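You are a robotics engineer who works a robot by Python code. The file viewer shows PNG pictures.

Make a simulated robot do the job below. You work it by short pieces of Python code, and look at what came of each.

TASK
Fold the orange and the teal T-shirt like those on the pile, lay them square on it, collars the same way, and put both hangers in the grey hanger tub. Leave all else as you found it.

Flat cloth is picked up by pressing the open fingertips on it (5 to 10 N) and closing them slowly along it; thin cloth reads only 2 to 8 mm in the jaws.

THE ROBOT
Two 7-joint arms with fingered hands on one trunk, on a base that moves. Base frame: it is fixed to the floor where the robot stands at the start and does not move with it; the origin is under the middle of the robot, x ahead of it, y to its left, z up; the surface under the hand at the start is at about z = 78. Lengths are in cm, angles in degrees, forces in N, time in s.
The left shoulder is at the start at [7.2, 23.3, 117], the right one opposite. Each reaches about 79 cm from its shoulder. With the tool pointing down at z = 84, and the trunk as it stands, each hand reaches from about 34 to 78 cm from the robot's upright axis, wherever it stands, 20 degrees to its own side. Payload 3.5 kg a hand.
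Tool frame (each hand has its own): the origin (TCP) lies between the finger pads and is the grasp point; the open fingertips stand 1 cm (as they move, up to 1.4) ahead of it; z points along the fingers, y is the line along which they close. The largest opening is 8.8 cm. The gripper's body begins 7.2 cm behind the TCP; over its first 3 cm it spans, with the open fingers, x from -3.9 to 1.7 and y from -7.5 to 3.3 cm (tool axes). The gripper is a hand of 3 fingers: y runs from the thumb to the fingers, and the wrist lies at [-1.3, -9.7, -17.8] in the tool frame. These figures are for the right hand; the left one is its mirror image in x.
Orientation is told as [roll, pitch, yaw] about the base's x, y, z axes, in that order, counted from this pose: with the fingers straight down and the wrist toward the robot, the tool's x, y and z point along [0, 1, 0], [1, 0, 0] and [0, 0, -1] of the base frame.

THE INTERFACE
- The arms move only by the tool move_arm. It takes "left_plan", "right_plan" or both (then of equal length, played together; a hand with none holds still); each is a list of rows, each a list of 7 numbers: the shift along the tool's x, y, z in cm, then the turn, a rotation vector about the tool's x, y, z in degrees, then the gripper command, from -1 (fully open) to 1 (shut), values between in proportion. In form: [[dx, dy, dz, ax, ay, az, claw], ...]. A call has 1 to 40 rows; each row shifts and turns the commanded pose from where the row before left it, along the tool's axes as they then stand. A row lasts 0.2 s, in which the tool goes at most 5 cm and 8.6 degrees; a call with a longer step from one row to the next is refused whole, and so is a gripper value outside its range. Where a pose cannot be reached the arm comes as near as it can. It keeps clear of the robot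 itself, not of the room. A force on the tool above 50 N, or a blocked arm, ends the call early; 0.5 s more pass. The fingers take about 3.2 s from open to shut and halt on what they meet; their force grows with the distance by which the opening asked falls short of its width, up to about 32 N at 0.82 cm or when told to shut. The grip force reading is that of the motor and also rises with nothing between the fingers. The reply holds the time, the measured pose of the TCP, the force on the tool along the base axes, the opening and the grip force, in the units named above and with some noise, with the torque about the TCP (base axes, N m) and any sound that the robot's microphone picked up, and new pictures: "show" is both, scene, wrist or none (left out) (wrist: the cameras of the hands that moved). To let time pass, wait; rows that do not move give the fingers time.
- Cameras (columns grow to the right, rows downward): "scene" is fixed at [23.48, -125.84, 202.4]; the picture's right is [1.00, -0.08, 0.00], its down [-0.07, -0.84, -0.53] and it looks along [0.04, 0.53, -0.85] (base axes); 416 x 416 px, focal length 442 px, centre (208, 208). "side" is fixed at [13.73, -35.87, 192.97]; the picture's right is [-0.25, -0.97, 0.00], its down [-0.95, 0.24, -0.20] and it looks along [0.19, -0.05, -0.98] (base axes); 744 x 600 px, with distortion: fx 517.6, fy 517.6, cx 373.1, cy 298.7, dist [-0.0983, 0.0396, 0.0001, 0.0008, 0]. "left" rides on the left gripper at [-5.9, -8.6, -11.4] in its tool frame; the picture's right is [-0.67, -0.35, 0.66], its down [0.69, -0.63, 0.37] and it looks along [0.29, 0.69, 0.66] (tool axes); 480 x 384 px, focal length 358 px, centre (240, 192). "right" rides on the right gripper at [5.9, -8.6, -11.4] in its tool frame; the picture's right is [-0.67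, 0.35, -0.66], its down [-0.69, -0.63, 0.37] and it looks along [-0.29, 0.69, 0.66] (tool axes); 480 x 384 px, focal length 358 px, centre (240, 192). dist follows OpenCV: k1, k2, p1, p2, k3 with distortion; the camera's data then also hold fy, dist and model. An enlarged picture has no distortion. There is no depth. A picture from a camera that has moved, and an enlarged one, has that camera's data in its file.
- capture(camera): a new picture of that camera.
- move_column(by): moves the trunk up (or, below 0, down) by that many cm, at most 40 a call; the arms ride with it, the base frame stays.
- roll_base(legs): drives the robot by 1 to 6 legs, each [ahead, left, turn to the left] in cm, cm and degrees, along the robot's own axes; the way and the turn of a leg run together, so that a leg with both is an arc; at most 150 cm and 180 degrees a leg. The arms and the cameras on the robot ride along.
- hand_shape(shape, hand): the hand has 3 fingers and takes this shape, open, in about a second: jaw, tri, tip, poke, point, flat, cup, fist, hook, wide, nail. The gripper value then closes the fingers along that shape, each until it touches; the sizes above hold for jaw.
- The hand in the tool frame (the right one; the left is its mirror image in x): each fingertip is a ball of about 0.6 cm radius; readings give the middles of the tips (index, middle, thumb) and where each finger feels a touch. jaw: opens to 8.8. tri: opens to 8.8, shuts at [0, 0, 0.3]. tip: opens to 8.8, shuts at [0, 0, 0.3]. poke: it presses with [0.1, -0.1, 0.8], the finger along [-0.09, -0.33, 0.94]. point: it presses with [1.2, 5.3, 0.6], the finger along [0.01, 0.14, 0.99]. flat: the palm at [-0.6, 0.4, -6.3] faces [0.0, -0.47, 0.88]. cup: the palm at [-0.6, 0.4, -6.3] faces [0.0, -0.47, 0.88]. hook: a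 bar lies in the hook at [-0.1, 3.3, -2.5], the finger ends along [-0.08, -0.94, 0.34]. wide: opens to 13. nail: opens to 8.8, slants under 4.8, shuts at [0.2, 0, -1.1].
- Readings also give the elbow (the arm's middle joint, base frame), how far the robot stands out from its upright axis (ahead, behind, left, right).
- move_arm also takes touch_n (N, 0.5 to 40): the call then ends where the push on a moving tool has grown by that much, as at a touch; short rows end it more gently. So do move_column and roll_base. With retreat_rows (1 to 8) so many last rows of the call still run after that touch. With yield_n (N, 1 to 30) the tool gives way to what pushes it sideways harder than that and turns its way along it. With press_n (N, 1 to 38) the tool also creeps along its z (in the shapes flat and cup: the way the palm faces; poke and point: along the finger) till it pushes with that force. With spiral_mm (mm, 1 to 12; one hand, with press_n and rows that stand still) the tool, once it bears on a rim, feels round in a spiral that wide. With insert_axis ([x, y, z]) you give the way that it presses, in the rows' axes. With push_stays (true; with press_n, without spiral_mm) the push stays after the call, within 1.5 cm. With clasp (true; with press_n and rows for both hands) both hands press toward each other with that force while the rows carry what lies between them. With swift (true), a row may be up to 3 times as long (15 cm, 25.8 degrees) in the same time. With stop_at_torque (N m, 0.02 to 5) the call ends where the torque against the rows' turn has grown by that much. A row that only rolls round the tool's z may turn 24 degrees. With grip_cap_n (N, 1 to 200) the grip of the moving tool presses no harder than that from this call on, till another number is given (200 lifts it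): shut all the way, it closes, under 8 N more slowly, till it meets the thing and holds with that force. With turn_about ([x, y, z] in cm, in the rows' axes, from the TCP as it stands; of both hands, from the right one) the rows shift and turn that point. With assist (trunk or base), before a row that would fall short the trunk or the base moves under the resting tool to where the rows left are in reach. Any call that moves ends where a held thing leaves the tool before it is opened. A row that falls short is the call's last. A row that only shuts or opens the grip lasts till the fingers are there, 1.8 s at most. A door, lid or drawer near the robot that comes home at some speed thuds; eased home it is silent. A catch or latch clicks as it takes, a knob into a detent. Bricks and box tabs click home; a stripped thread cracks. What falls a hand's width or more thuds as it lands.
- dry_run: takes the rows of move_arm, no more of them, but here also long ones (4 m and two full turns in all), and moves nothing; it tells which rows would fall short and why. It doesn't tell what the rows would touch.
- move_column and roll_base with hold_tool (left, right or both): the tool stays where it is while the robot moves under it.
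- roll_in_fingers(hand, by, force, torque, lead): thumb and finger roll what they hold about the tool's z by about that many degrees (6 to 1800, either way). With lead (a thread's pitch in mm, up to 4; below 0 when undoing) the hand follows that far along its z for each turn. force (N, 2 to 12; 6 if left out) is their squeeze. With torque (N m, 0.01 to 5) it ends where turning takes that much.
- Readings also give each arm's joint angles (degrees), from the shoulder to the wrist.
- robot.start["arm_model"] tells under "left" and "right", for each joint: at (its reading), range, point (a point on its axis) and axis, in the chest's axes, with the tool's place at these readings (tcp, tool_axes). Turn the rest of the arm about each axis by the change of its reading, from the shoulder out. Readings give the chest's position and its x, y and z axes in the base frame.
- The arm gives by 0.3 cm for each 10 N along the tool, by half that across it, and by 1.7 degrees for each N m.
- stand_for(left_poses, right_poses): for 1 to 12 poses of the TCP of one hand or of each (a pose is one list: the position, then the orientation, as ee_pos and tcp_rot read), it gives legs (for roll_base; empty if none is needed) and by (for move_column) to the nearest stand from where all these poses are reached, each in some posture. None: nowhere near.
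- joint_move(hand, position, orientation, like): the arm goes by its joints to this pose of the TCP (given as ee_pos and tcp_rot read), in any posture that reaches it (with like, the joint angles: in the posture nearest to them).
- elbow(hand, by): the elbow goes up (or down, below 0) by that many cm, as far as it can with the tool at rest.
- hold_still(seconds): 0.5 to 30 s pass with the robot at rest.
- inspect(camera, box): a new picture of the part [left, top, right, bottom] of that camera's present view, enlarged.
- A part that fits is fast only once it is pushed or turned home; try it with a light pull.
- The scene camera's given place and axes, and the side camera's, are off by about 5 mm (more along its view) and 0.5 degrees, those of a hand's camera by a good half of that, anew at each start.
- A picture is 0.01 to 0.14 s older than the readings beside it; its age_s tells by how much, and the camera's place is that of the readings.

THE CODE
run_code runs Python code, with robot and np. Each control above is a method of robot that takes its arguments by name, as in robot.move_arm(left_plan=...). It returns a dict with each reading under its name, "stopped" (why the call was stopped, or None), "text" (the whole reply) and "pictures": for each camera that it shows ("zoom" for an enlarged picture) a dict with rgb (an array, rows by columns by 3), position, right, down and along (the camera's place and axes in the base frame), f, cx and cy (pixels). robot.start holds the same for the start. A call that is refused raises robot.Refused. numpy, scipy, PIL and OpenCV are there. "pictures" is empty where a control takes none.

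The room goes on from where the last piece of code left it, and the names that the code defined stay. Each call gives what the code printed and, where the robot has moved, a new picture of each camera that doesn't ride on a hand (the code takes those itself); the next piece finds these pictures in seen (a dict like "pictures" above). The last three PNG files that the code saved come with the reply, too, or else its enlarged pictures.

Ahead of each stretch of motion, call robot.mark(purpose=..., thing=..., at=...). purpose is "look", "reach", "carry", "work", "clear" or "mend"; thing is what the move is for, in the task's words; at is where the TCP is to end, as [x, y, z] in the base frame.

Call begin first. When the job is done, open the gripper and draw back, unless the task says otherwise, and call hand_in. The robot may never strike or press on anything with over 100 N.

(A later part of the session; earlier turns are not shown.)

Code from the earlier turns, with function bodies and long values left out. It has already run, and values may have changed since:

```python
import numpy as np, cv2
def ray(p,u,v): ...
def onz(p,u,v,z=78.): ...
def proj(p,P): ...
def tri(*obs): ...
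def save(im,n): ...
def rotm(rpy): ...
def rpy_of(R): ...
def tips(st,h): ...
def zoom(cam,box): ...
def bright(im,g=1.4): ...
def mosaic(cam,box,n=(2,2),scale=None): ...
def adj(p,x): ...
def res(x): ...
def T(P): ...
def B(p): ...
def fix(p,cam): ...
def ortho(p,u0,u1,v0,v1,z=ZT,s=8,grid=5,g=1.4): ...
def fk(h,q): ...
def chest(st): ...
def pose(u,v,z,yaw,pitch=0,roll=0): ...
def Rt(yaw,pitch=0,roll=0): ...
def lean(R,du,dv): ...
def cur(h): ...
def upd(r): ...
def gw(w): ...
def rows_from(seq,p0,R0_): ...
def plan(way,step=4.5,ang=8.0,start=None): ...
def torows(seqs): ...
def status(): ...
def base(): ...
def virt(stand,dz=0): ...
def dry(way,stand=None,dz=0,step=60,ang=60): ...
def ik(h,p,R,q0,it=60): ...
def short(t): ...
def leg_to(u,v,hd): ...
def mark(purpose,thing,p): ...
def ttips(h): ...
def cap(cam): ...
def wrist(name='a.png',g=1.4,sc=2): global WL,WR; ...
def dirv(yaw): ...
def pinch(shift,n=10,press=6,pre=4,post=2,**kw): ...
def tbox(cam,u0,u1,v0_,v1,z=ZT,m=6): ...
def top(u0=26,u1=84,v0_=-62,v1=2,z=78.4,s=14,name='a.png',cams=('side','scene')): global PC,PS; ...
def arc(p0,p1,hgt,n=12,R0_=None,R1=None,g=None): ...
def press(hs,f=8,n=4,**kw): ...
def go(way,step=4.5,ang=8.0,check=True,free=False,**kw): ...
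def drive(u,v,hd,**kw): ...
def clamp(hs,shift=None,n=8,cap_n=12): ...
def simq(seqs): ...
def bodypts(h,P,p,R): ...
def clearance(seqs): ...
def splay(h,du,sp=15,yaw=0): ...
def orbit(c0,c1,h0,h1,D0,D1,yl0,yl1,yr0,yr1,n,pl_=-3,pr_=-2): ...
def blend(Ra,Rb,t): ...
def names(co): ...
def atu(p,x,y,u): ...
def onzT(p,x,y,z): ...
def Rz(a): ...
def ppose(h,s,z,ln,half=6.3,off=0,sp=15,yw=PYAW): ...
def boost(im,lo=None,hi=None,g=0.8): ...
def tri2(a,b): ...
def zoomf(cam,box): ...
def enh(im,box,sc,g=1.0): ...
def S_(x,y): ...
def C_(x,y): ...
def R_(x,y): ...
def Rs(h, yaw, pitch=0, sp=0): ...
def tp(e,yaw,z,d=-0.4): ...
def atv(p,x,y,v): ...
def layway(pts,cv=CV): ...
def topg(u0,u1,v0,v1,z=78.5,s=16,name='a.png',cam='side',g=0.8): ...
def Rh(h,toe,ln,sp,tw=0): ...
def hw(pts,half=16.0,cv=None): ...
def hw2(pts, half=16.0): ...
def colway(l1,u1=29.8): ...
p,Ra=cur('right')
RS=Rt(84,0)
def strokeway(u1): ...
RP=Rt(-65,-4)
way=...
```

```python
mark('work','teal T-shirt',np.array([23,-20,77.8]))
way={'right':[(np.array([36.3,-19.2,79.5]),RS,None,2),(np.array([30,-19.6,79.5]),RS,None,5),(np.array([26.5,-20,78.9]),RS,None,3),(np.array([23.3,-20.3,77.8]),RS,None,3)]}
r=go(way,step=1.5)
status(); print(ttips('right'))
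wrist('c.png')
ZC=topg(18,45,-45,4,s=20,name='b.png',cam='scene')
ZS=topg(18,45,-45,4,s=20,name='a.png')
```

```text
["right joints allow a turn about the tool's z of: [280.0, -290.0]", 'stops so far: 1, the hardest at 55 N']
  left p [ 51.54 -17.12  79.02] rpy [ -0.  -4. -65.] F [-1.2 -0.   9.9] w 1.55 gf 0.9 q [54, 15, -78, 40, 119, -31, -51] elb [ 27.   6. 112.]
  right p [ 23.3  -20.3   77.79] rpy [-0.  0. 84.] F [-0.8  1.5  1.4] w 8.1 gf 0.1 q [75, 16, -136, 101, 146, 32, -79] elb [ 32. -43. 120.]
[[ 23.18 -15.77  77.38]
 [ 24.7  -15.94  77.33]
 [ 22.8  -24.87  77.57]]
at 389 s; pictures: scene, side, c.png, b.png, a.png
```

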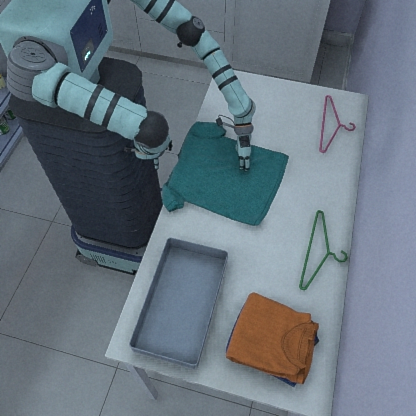

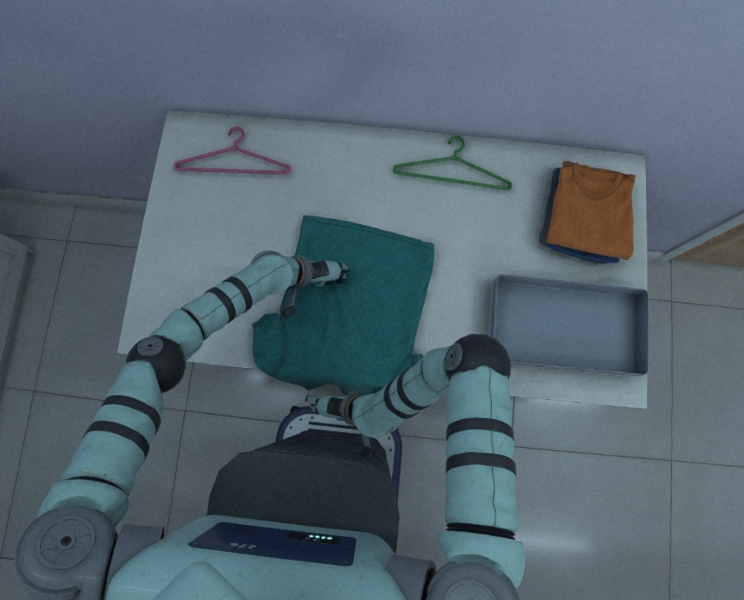

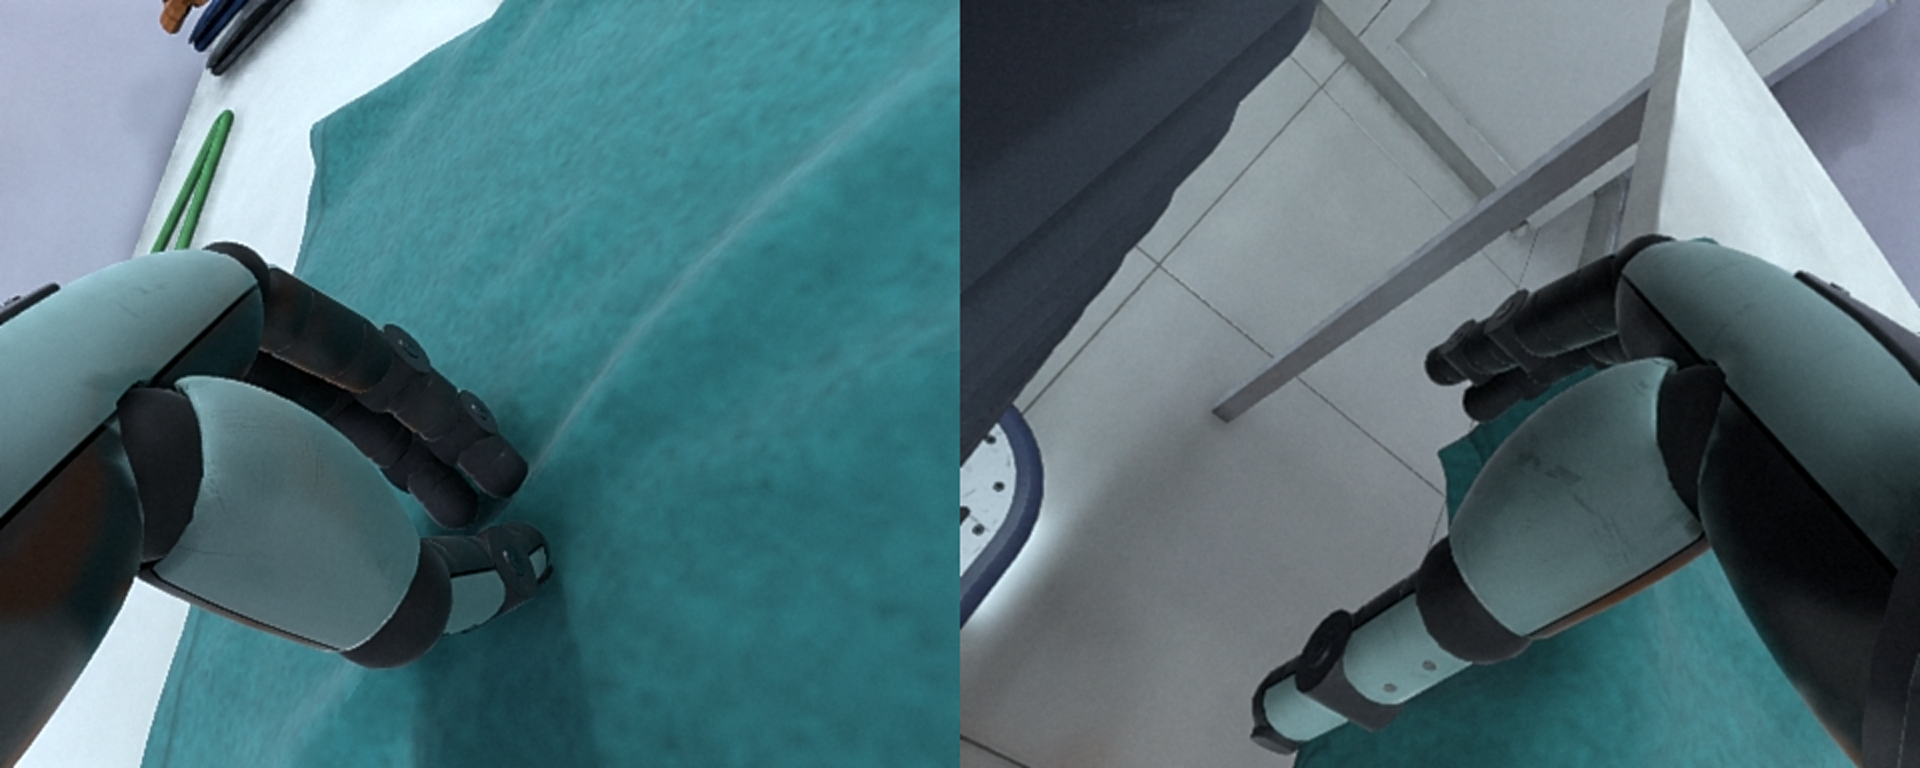

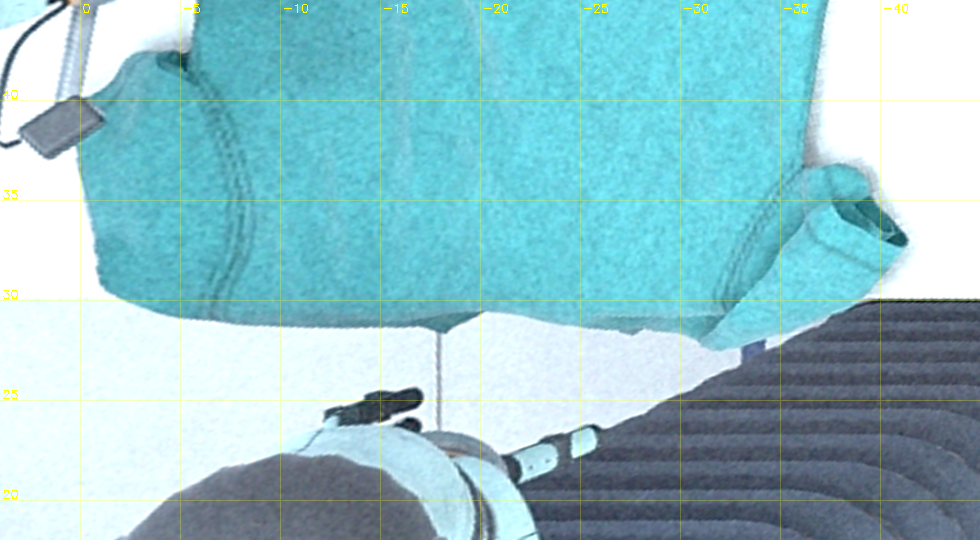

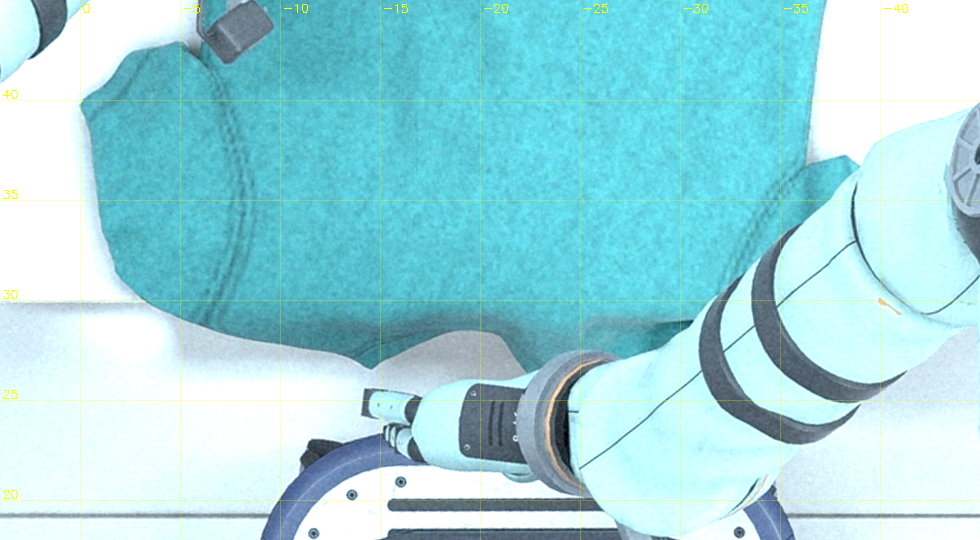

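```python
mark('reach','teal T-shirt',np.array([62,-22,79.4]))
pl,pr=cur('left')[0],cur('right')[0]
way={'left':[(pl+[0,0,1.5],None,gw(2.0),2),(np.array([52,-12,92.]),Rt(-72,-4),gw(3.0),4),(np.array([54,-4,110.]),Rt(-85,-4),gw(3.0),8)],
     'right':[(pr+[-0.3,-0.5,4],None,gw(7),2),(np.array([32,-29,92.]),Rt(84,-2),gw(5),4),(np.array([52,-40,110.]),Rt(84,-4),gw(3.0),8)]}
print(clearance(plan(way,4.5)))
r=go(way,step=4.5)
status()
ZS=topg(20,72,-45,4,s=15,name='a.png')
```

```text
arm gap min 15.5 at row 1/14; lowest link z 84.5; ik err 0.01 0.01 end q [ 77.  52. -72.  70. 146. -73. -41.] [ 86.  63. -93.  77. 162. -65. -56.]
15.45429092249131
   ["left joints allow a turn about the tool's z of: [50.0, -50.0]", "right joints allow a turn about the tool's z of: [40.0, -50.0]", 'stops so far: 1, the hardest at 55 N']
  left p [ 53.93  -4.06 109.75] rpy [  0.  -4. -85.] F [-0.7  2.   1.9] w 3.03 gf 0.1 q [77, 53, -72, 73, 145, -72, -41] elb [ 29.  21. 130.]
  right p [ 52.22 -40.1  109.82] rpy [ 0. -4. 84.] F [-0.9  0.2 -1.5] w 3.0 gf 0.0 q [77, 63, -77, 78, 152, -71, -47] elb [ 26. -63. 131.]
at 393 s; pictures: scene, side, a.png
```

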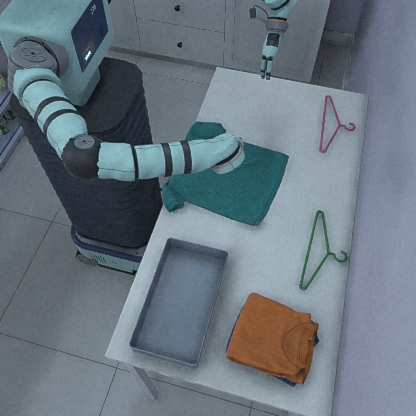

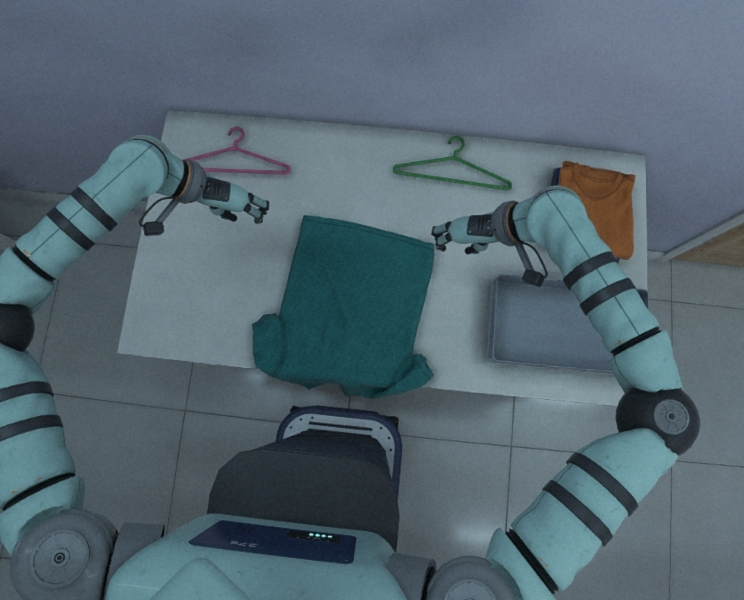

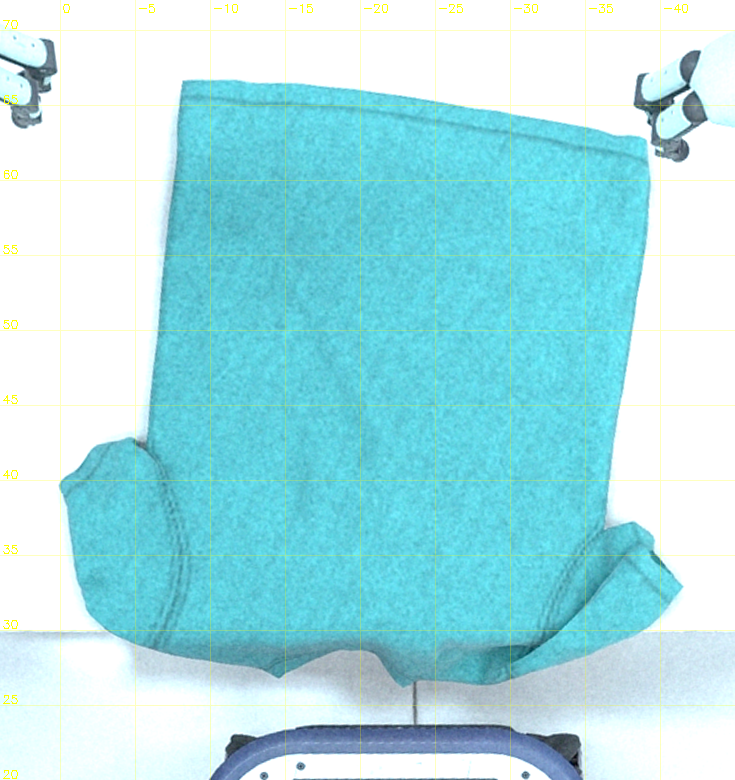

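```python
r=robot.move_column(by=-22.5); upd(r); print(r['stopped'],[l for l in r['text'].split('\n') if 'trunk' in l or 'stands out' in l or 'ahead' in l])
status()
assert not r['stopped']
print(r['text'][:1500])
```

```text
None ['trunk travel left (down, up): [-14.1, 31.4]', 'stands out: [60.0, 26.0, 51.0, 55.0]']
  left p [53.81 -4.08 87.52] rpy [  0.  -4. -85.] F [-0.3  0.9  0.7] w 3.03 gf 0.1 q [70, 61, -43, 96, 129, -82, -19] elb [ 32.  25. 100.]
  right p [ 52.06 -40.06  87.47] rpy [ 0. -4. 84.] F [0.9 1.5 0.5] w 3.0 gf 0.0 q [63, 71, -40, 100, 135, -81, -25] elb [ 28. -67. 101.]
t: 396.0
left_ee_pos: [49.09, -22.42, 87.52]
left_tcp_rot: [0.2, -3.6, -105.2]
left_ft_force: [0.0, 1.0, 0.7]
left_moment: [-0.06, 0.05, 0.0]
left_grip_width: 3.03
left_gripper_force: 0.1
left_shape: jaw
left_fingertips: [[-0.48, 2.09, 0.31], [1.0, 2.08, 0.34], [-0.04, -2.13, 0.21]]
left_joint angles: [70.0, 61.3, -43.1, 96.4, 129.0, -82.0, -18.6]
left_elbow: [38.5, 12.3, 100.1]
right_ee_pos: [35.02, -55.58, 87.47]
right_tcp_rot: [0.1, -4.1, 63.7]
right_ft_force: [1.4, 1.1, 0.5]
right_moment: [-0.16, 0.22, 0.2]
right_grip_width: 3.0
right_gripper_force: 0.0
right_shape: jaw
right_fingertips: [[0.55, 2.07, 0.31], [-0.84, 2.1, 0.27], [0.03, -2.15, 0.32]]
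right_joint angles: [63.4, 70.9, -39.6, 99.7, 135.2, -81.2, -24.6]
right_elbow: [3.4, -72.6, 101.3]
trunk travel left (down, up): [-14.1, 31.4]
robot x, y, heading: [-6.75, -18.25, -20.0]
stands out: [60.0, 26.0, 51.0, 55.0]
chest position: [-2.19, -19.75, 105.77]
chest axes: [[0.9079, -0.3306, -0.2576], [0.3422, 0.9396, 0.0003], [0.242, -0.0884, 0.9662]]
stops so far: 1, the hardest at 55 N
at 396 s; pictures: scene, side
```

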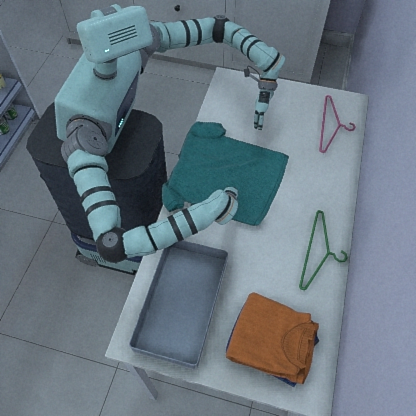

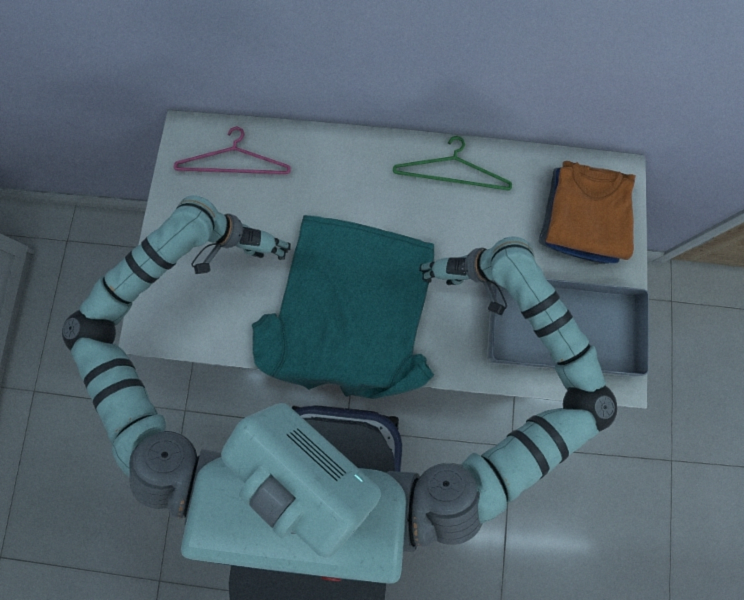

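```python
CV=-20.0
def foldarc(h,u0,u1,d0,d1,hgt,pit,z1=80.3,n=7,yaw=90,z0=79.8,yaw1=None):
    sg=1 if h=='left' else -1; out=[]
    yaw1=yaw if yaw1 is None else yaw1
    for i in range(1,n+1):
        t=i/n; a=np.pi*t; s=(1-np.cos(a))/2
        out.append((np.array([u0+(u1-u0)*s,CV+sg*(d0+(d1-d0)*s),z0+(z1-z0)*s+hgt*np.sin(a)]),Rt(-sg*(yaw+(yaw1-yaw)*t),-4+(pit+4)*t),None))
    return out
for bu in (0,2,4):
  for ug in (64,):
    for pit in (40,48):
      res_=[]
      for h,sg in (('left',1),('right',-1)):
        w={h:[(np.array([ug,CV+sg*14.3,79.8]),Rt(-sg*90,-4),None)]+foldarc(h,ug,ug,14.3,3.5,4,pit)}
        res_.append(short(dry(w,stand=(bu,-20,0),step=10,ang=20))[:150])
      print(bu,ug,pit,res_)
```

```text
0 64 40 ['left hand would fall short: row 9 (row 9: the arm is stretched; short by 0.9 cm and 3.0 degrees; the last pose is in reach with the trunk moved by -5.', 'right hand would fall short: row 9 (row 9: the arm is stretched; short by 0.8 cm and 3.0 degrees; the last pose is in reach with the trunk moved by -1']
0 64 48 ['left hand would fall short: row 8, 9 (row 8: the arm is stretched; short by 0.5 cm and 2.0 degrees; the last pose is in reach with the trunk moved by ', 'right hand would fall short: row 8, 9 (row 8: the arm is stretched; short by 0.5 cm and 2.0 degrees; the last pose is in reach with the trunk moved by']
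2 64 40 ['every row is in reach', 'every row is in reach']
2 64 48 ['every row is in reach', 'every row is in reach']
4 64 40 ['every row is in reach', 'every row is in reach']
4 64 48 ['every row is in reach', 'every row is in reach']
at 396 s; pictures: scene, side
```

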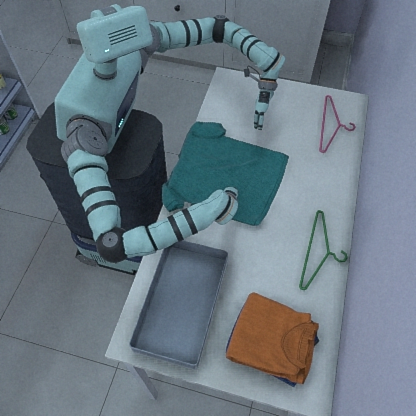

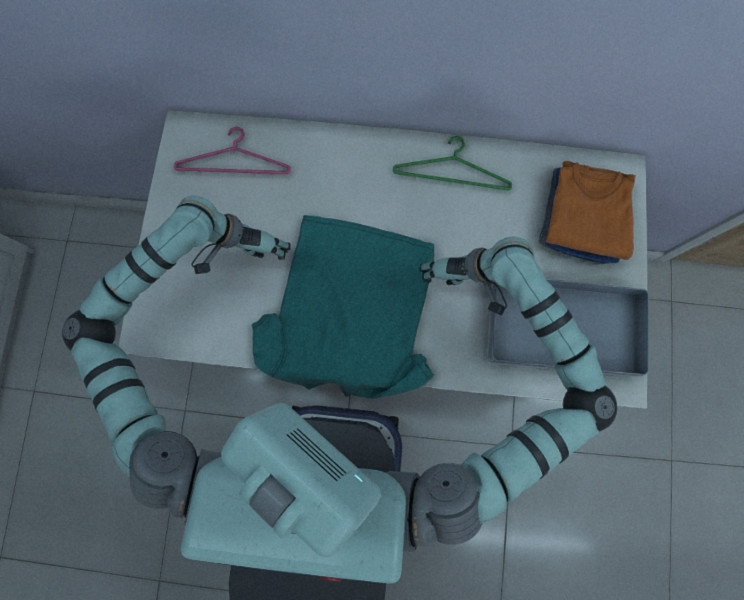

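```python
r=drive(3.5,-20,0); assert not r['stopped']
eL=np.array([61.9,-7.9]); eR=np.array([57.9,-39.05]); yl,yr=-94,84
RL_,RR_=Rt(yl,-4),Rt(yr,-4)
way={'left':[(tp(eL,yl,82.5,0.3),RL_,gw(3.0)),(tp(eL,yl,79.35,0.3),RL_,gw(3.0),3)],'right':[(tp(eR,yr,82.5,0.3),RR_,gw(3.0)),(tp(eR,yr,79.35,0.3),RR_,gw(3.0),3)]}
r=go(way,step=3)
status(); print(ttips('left'),ttips('right'))
wrist('c.png')
```

```text
drive [ 3.5 -0.5 -0.2] None [  3.36 -19.8   -0.29]
   ["left joints allow a turn about the tool's z of: [80.0, -150.0]", "right joints allow a turn about the tool's z of: [130.0, -90.0]", 'stops so far: 1, the hardest at 55 N']
  left p [61.86 -8.23 79.38] rpy [  0.  -4. -94.] F [-1.2  1.2  0.8] w 3.03 gf 0.1 q [71, 45, -46, 74, 128, -86, -36] elb [39. 18. 96.]
  right p [ 57.87 -38.77  79.35] rpy [-0. -4. 84.] F [1.3 0.9 0.8] w 3.0 gf 0.1 q [60, 61, -42, 92, 125, -77, -31] elb [ 33. -65.  96.]
[[ 61.23 -10.3   79.22]
 [ 62.71 -10.39  79.19]
 [ 61.97  -6.12  79.02]] [[ 57.55 -36.63  79.18]
 [ 58.94 -36.76  79.22]
 [ 57.61 -40.87  78.89]]
at 399 s; pictures: scene, side, c.png
```

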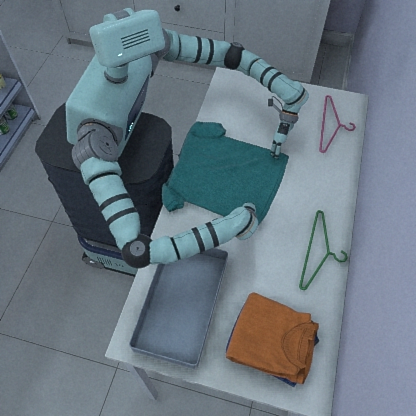

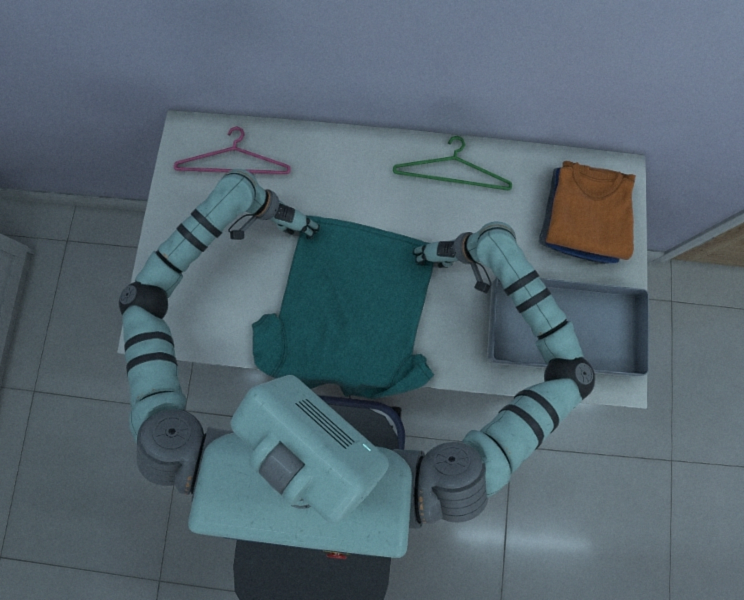

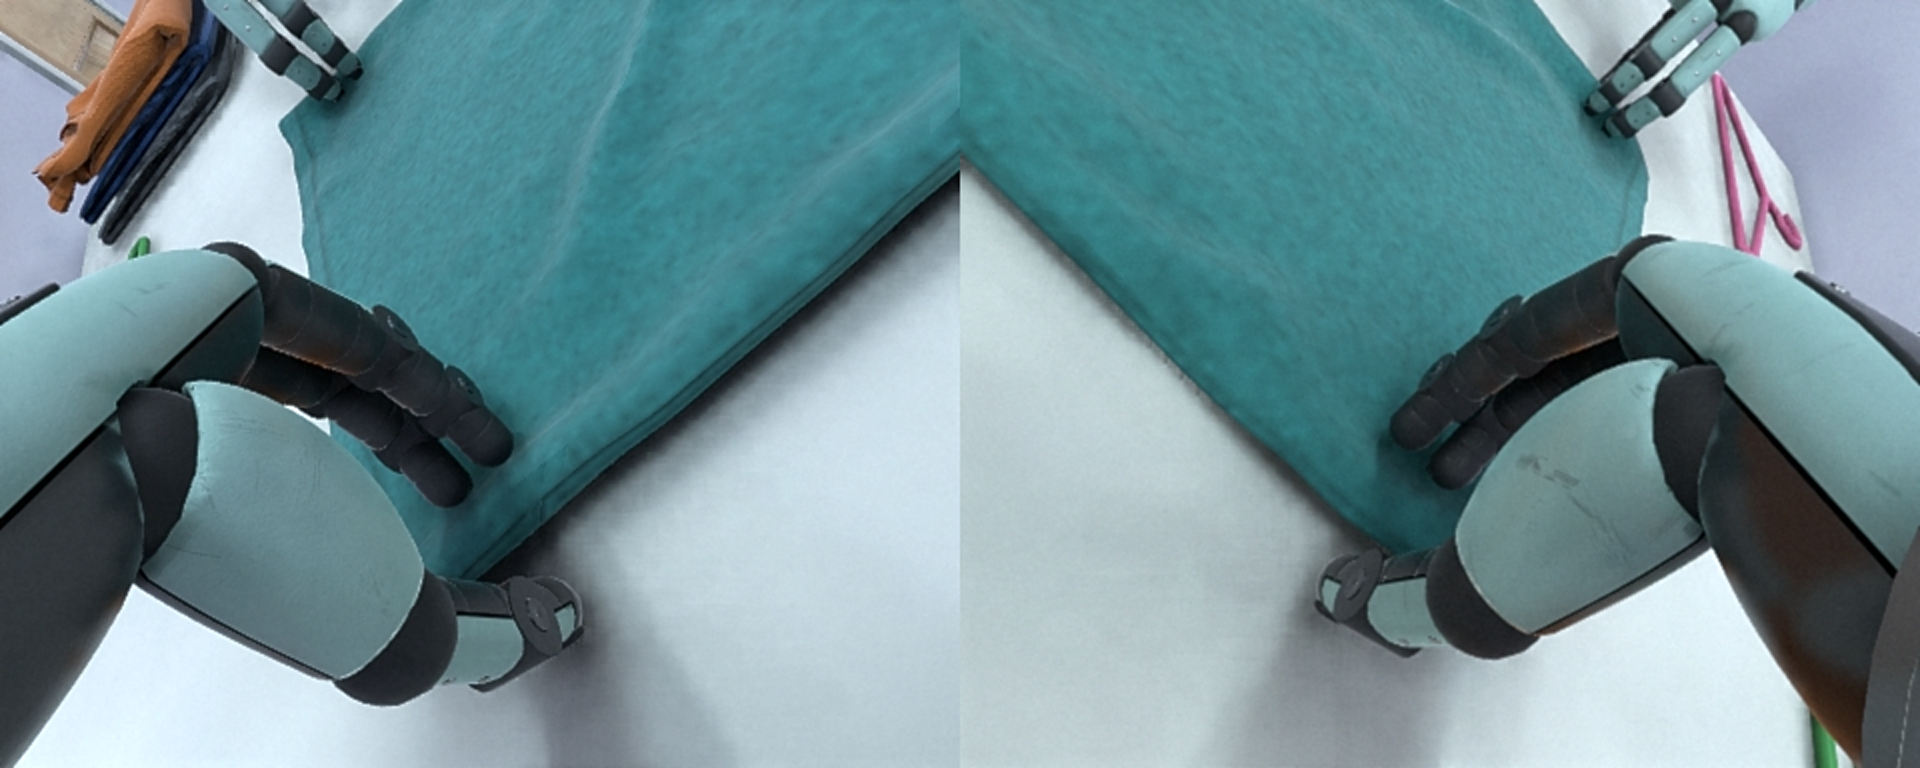

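```python
r=pinch({'left':1.3,'right':1.3},n=9,press=5,pre=2,grip_cap_n=16)
status(); print(ttips('left'),ttips('right'))
wrist('c.png')
```

```text
['t: 402.4', "left joints allow a turn about the tool's z of: [70.0, -150.0]", "right joints allow a turn about the tool's z of: [130.0, -210.0]", 'stops so far: 1, the hardest at 55 N'] None
  left p [61.69 -9.53 78.97] rpy [  0.  -4. -94.] F [-1.7  1.8  5.7] w 0.85 gf 16.2 q [71, 43, -46, 74, 126, -85, -36] elb [39. 17. 95.]
  right p [ 58.02 -37.46  79.01] rpy [-0. -4. 84.] F [-0.4 -0.4  5.4] w 0.59 gf 16.3 q [60, 59, -43, 91, 124, -76, -30] elb [ 34. -64.  96.]
[[ 61.2  -10.14  78.88]
 [ 62.57 -10.29  78.76]
 [ 61.63  -9.21  79.01]] [[ 57.55 -36.56  78.76]
 [ 58.99 -36.9   78.87]
 [ 57.89 -37.73  79.05]]
at 402 s; pictures: scene, side, c.png
```

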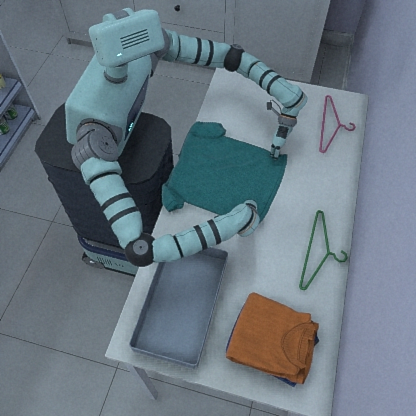

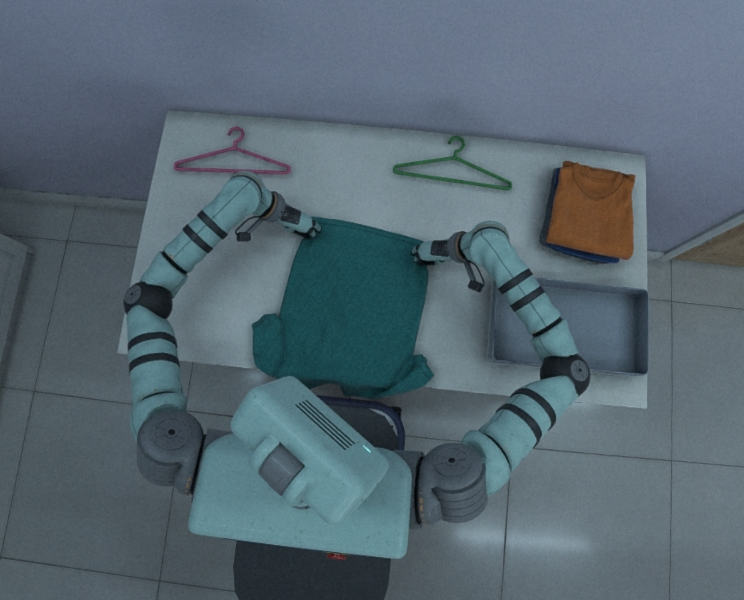

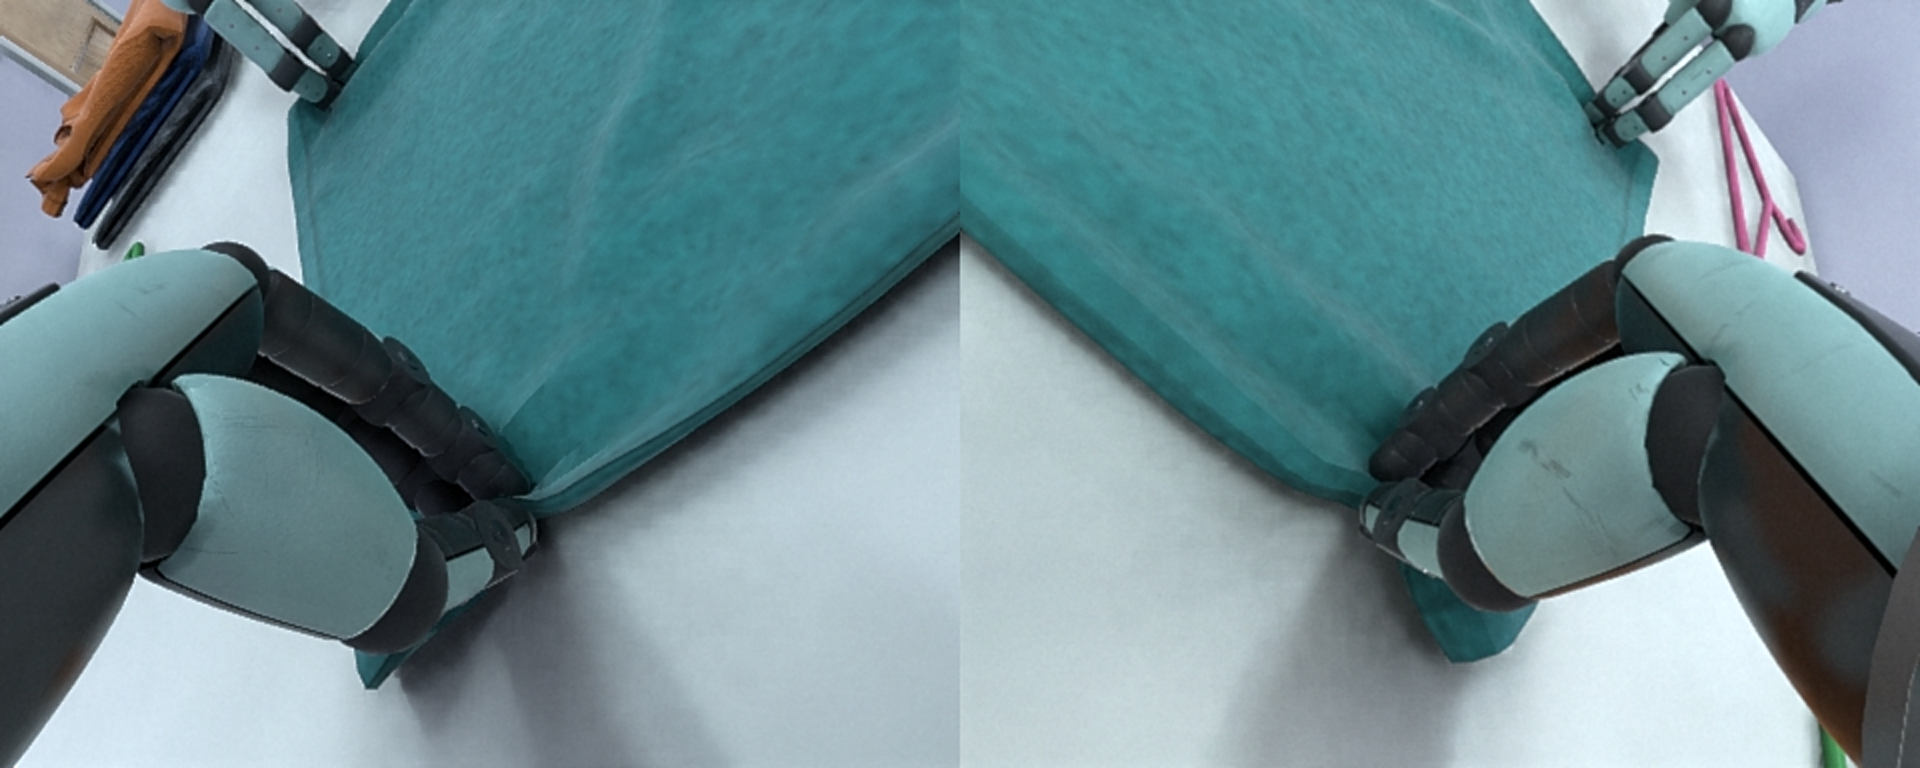

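```python
mark('work','teal T-shirt',np.array([64.5,-20,80]))
pl,pr=cur('left')[0],cur('right')[0]
way={'left':[(pl+[0.2,0.2,0.9],None,None,2),(np.array([64.5,CV+14.2,80.0]),Rt(-90,-4),None,5)],'right':[(pr+[0.4,0.2,0.9],None,None,2),(np.array([64.5,CV-14.2,80.0]),Rt(90,-4),None,5)]}
r=go(way,step=1.5)
status()
ZS=topg(22,74,-45,4,s=15,name='a.png')
wrist('c.png')
```

```text
["left joints allow a turn about the tool's z of: [40.0, -150.0]", "right joints allow a turn about the tool's z of: [150.0, -40.0]", 'stops so far: 1, the hardest at 55 N']
  left p [64.57 -5.69 79.89] rpy [ -0.  -4. -90.] F [-1.2  0.5  0.8] w 0.41 gf 16.1 q [72, 45, -45, 68, 128, -88, -37] elb [39. 17. 96.]
  right p [ 64.54 -34.11  79.9 ] rpy [ 0. -4. 90.] F [ 0.1 -0.6  1.6] w 0.37 gf 15.7 q [73, 46, -46, 67, 130, -88, -38] elb [ 39. -57.  97.]
at 405 s; pictures: scene, side, a.png, c.png
```

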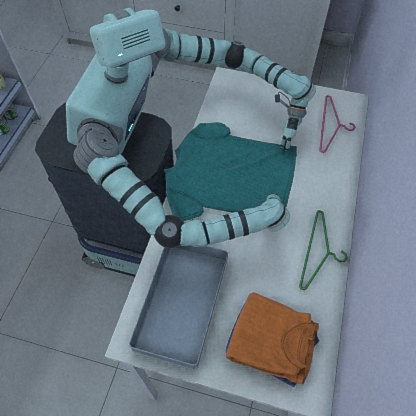

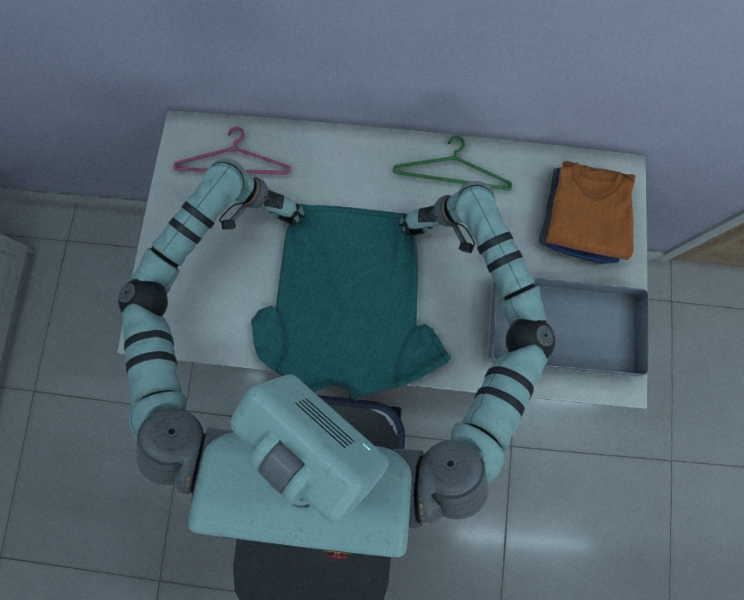

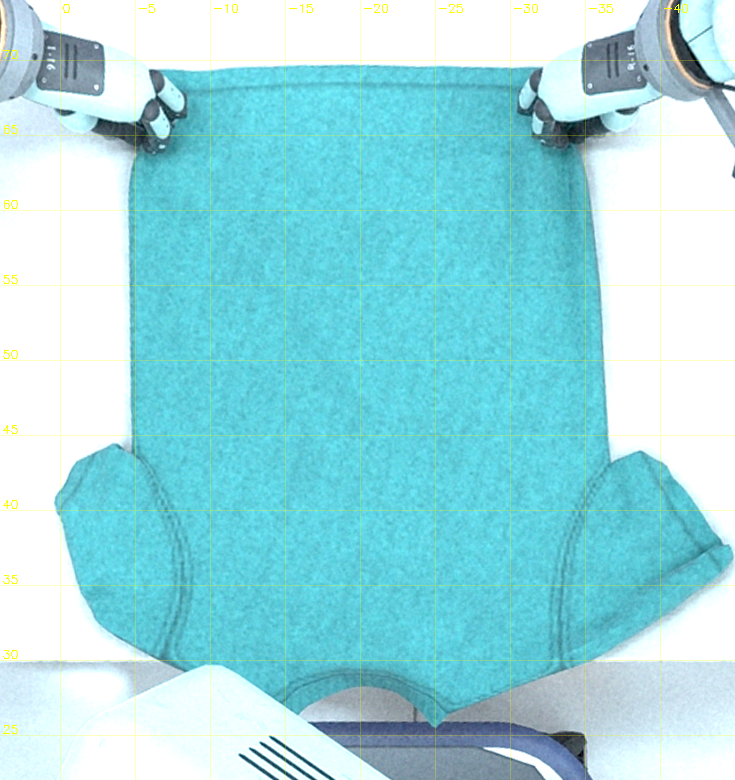

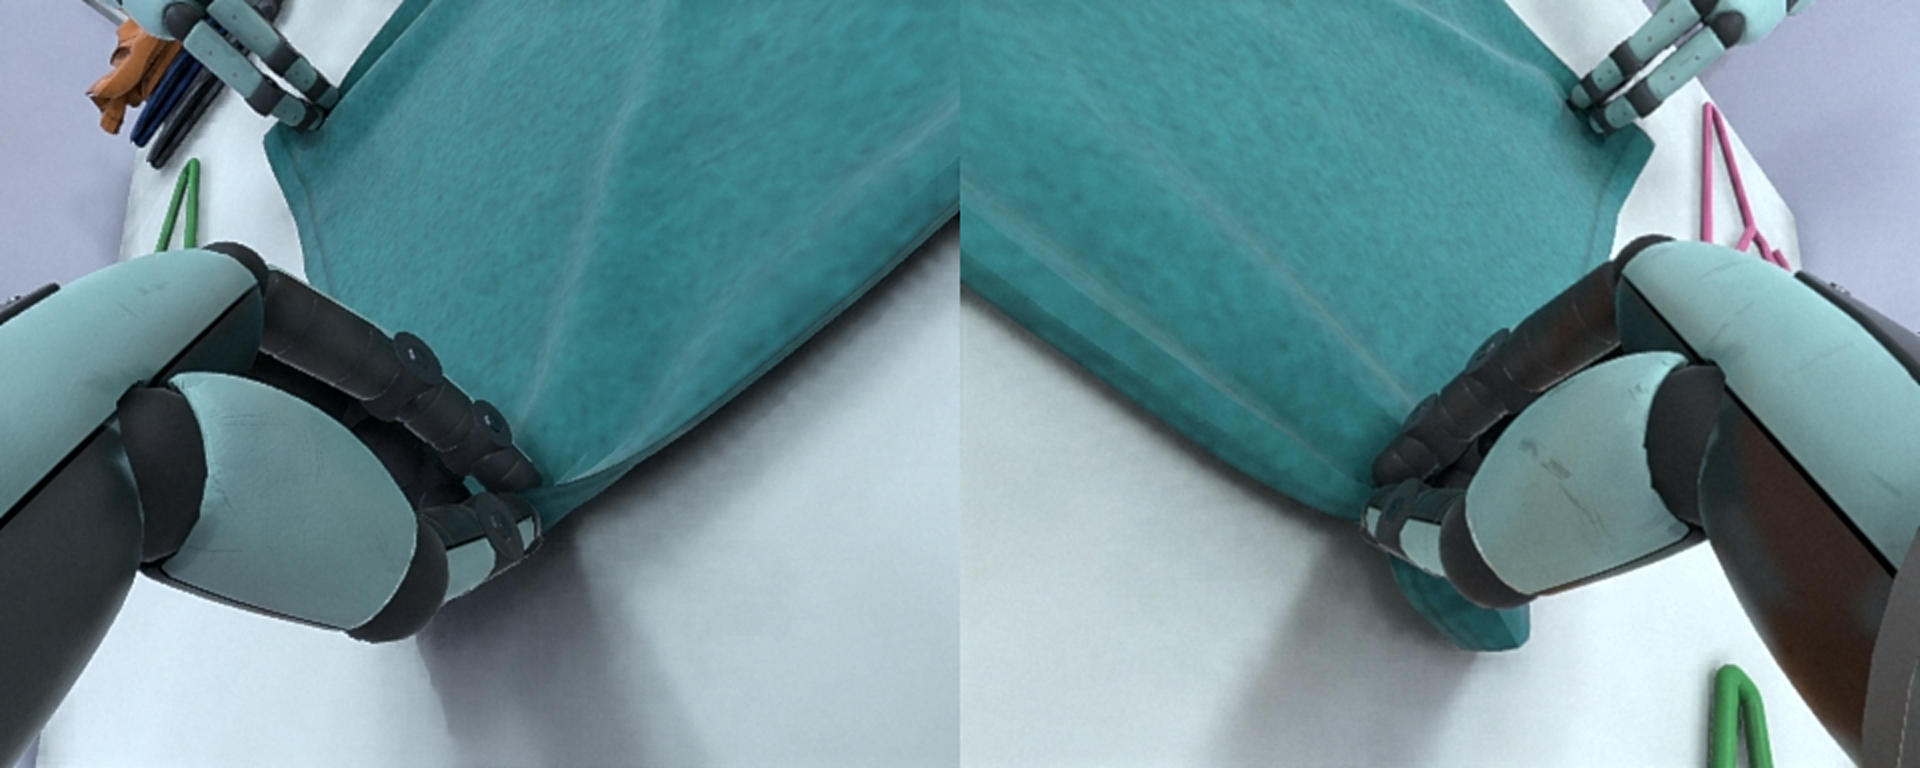

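```python
CV=-20.2
for pit,pr_ in ((48,-25),(45,-25),(42,-20),(48,-32)):
    la=foldarc('left',64.5,64.3,14.5,3.8,4.0,pit,z0=79.9,z1=80.4,n=8)
    p,Ra=cur('right')
    ra=[(p+[0,0,0.3*min(1,(i+1)/4)],Rt(90,-4+(pr_+4)*min(1,(i+1)/5)),None) for i in range(8)]
    way={'left':la,'right':ra}
    print(pit,pr_); clearance(plan(way,3)); print(short(dry(way,step=3,ang=8))[:200])
```

```text
48 -25
arm gap min 6.6 at row 8/8; lowest link z 82.2; ik err 0.01 0.00 end q [ 101.    8.  -75.   31.  115. -111.   -9.] [ 65.  43. -35.  59. 144. -89. -54.]
every row is in reach
45 -25
arm gap min 6.9 at row 8/8; lowest link z 82.5; ik err 0.02 0.00 end q [ 100.   11.  -74.   37.  116. -110.   -9.] [ 65.  43. -35.  59. 144. -89. -54.]
every row is in reach
42 -20
arm gap min 6.8 at row 8/8; lowest link z 82.8; ik err 0.01 0.00 end q [  99.   14.  -73.   40.  116. -108.   -9.] [ 66.  44. -37.  62. 140. -88. -50.]
every row is in reach
48 -32
arm gap min 7.2 at row 8/8; lowest link z 82.2; ik err 0.01 0.00 end q [ 101.    8.  -75.   31.  115. -111.   -9.] [ 63.  41. -32.  56. 150. -91. -58.]
every row is in reach
at 405 s; pictures: scene, side
```

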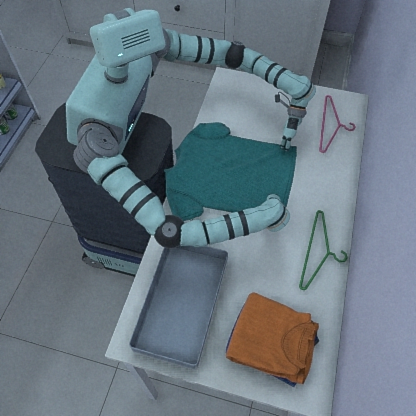

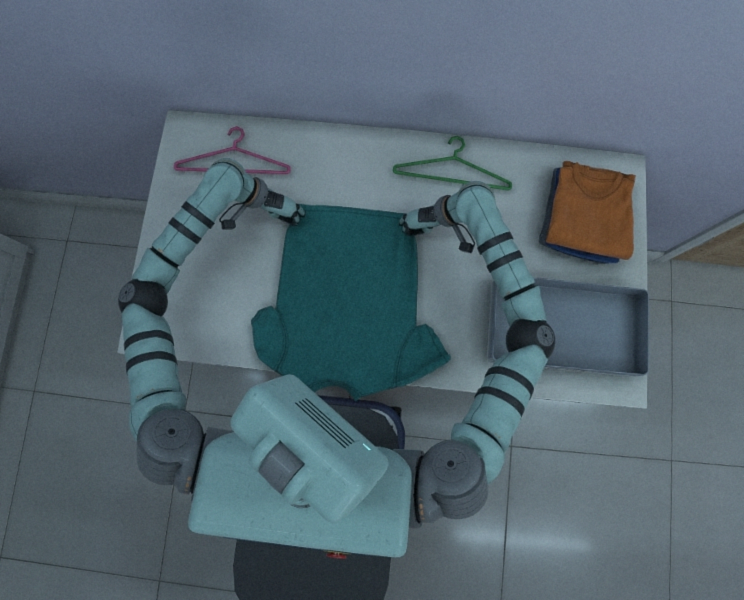

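```python
mark('work','teal T-shirt',np.array([64.3,CV+3.8,80.4]))
la=foldarc('left',64.5,64.3,14.5,3.8,4.0,46,z0=79.9,z1=80.4,n=8)
p,Ra=cur('right')
ra=[(p,Rt(90,-4-14*min(1,(i+1)/5)),None) for i in range(8)]
r=go({'left':la,'right':ra},step=3)
status(); print(ttips('left'))
ZS=topg(22,74,-45,4,s=15,name='a.png')
ZC=topg(22,74,-45,4,s=15,name='b.png',cam='scene')
wrist('c.png')
```

```text
["left joints allow a turn about the tool's z of: [0.0, -130.0]", "right joints allow a turn about the tool's z of: [160.0, -40.0]", 'stops so far: 1, the hardest at 55 N']
  left p [ 64.3  -16.51  80.27] rpy [  0.  46. -90.] F [2.  2.9 1. ] w 0.33 gf 16.0 q [100, 11, -73, 38, 115, -111, -7] elb [ 43.  -4. 103.]
  right p [ 64.45 -34.18  79.79] rpy [ -0. -18.  90.] F [-0.7 -0.6  1.2] w 0.37 gf 16.2 q [66, 44, -38, 64, 138, -87, -48] elb [ 38. -58.  94.]
[[ 63.9  -16.72  79.5 ]
 [ 65.18 -16.73  79.76]
 [ 64.18 -16.47  80.25]]
at 408 s; pictures: scene, side, a.png, b.png, c.png
```

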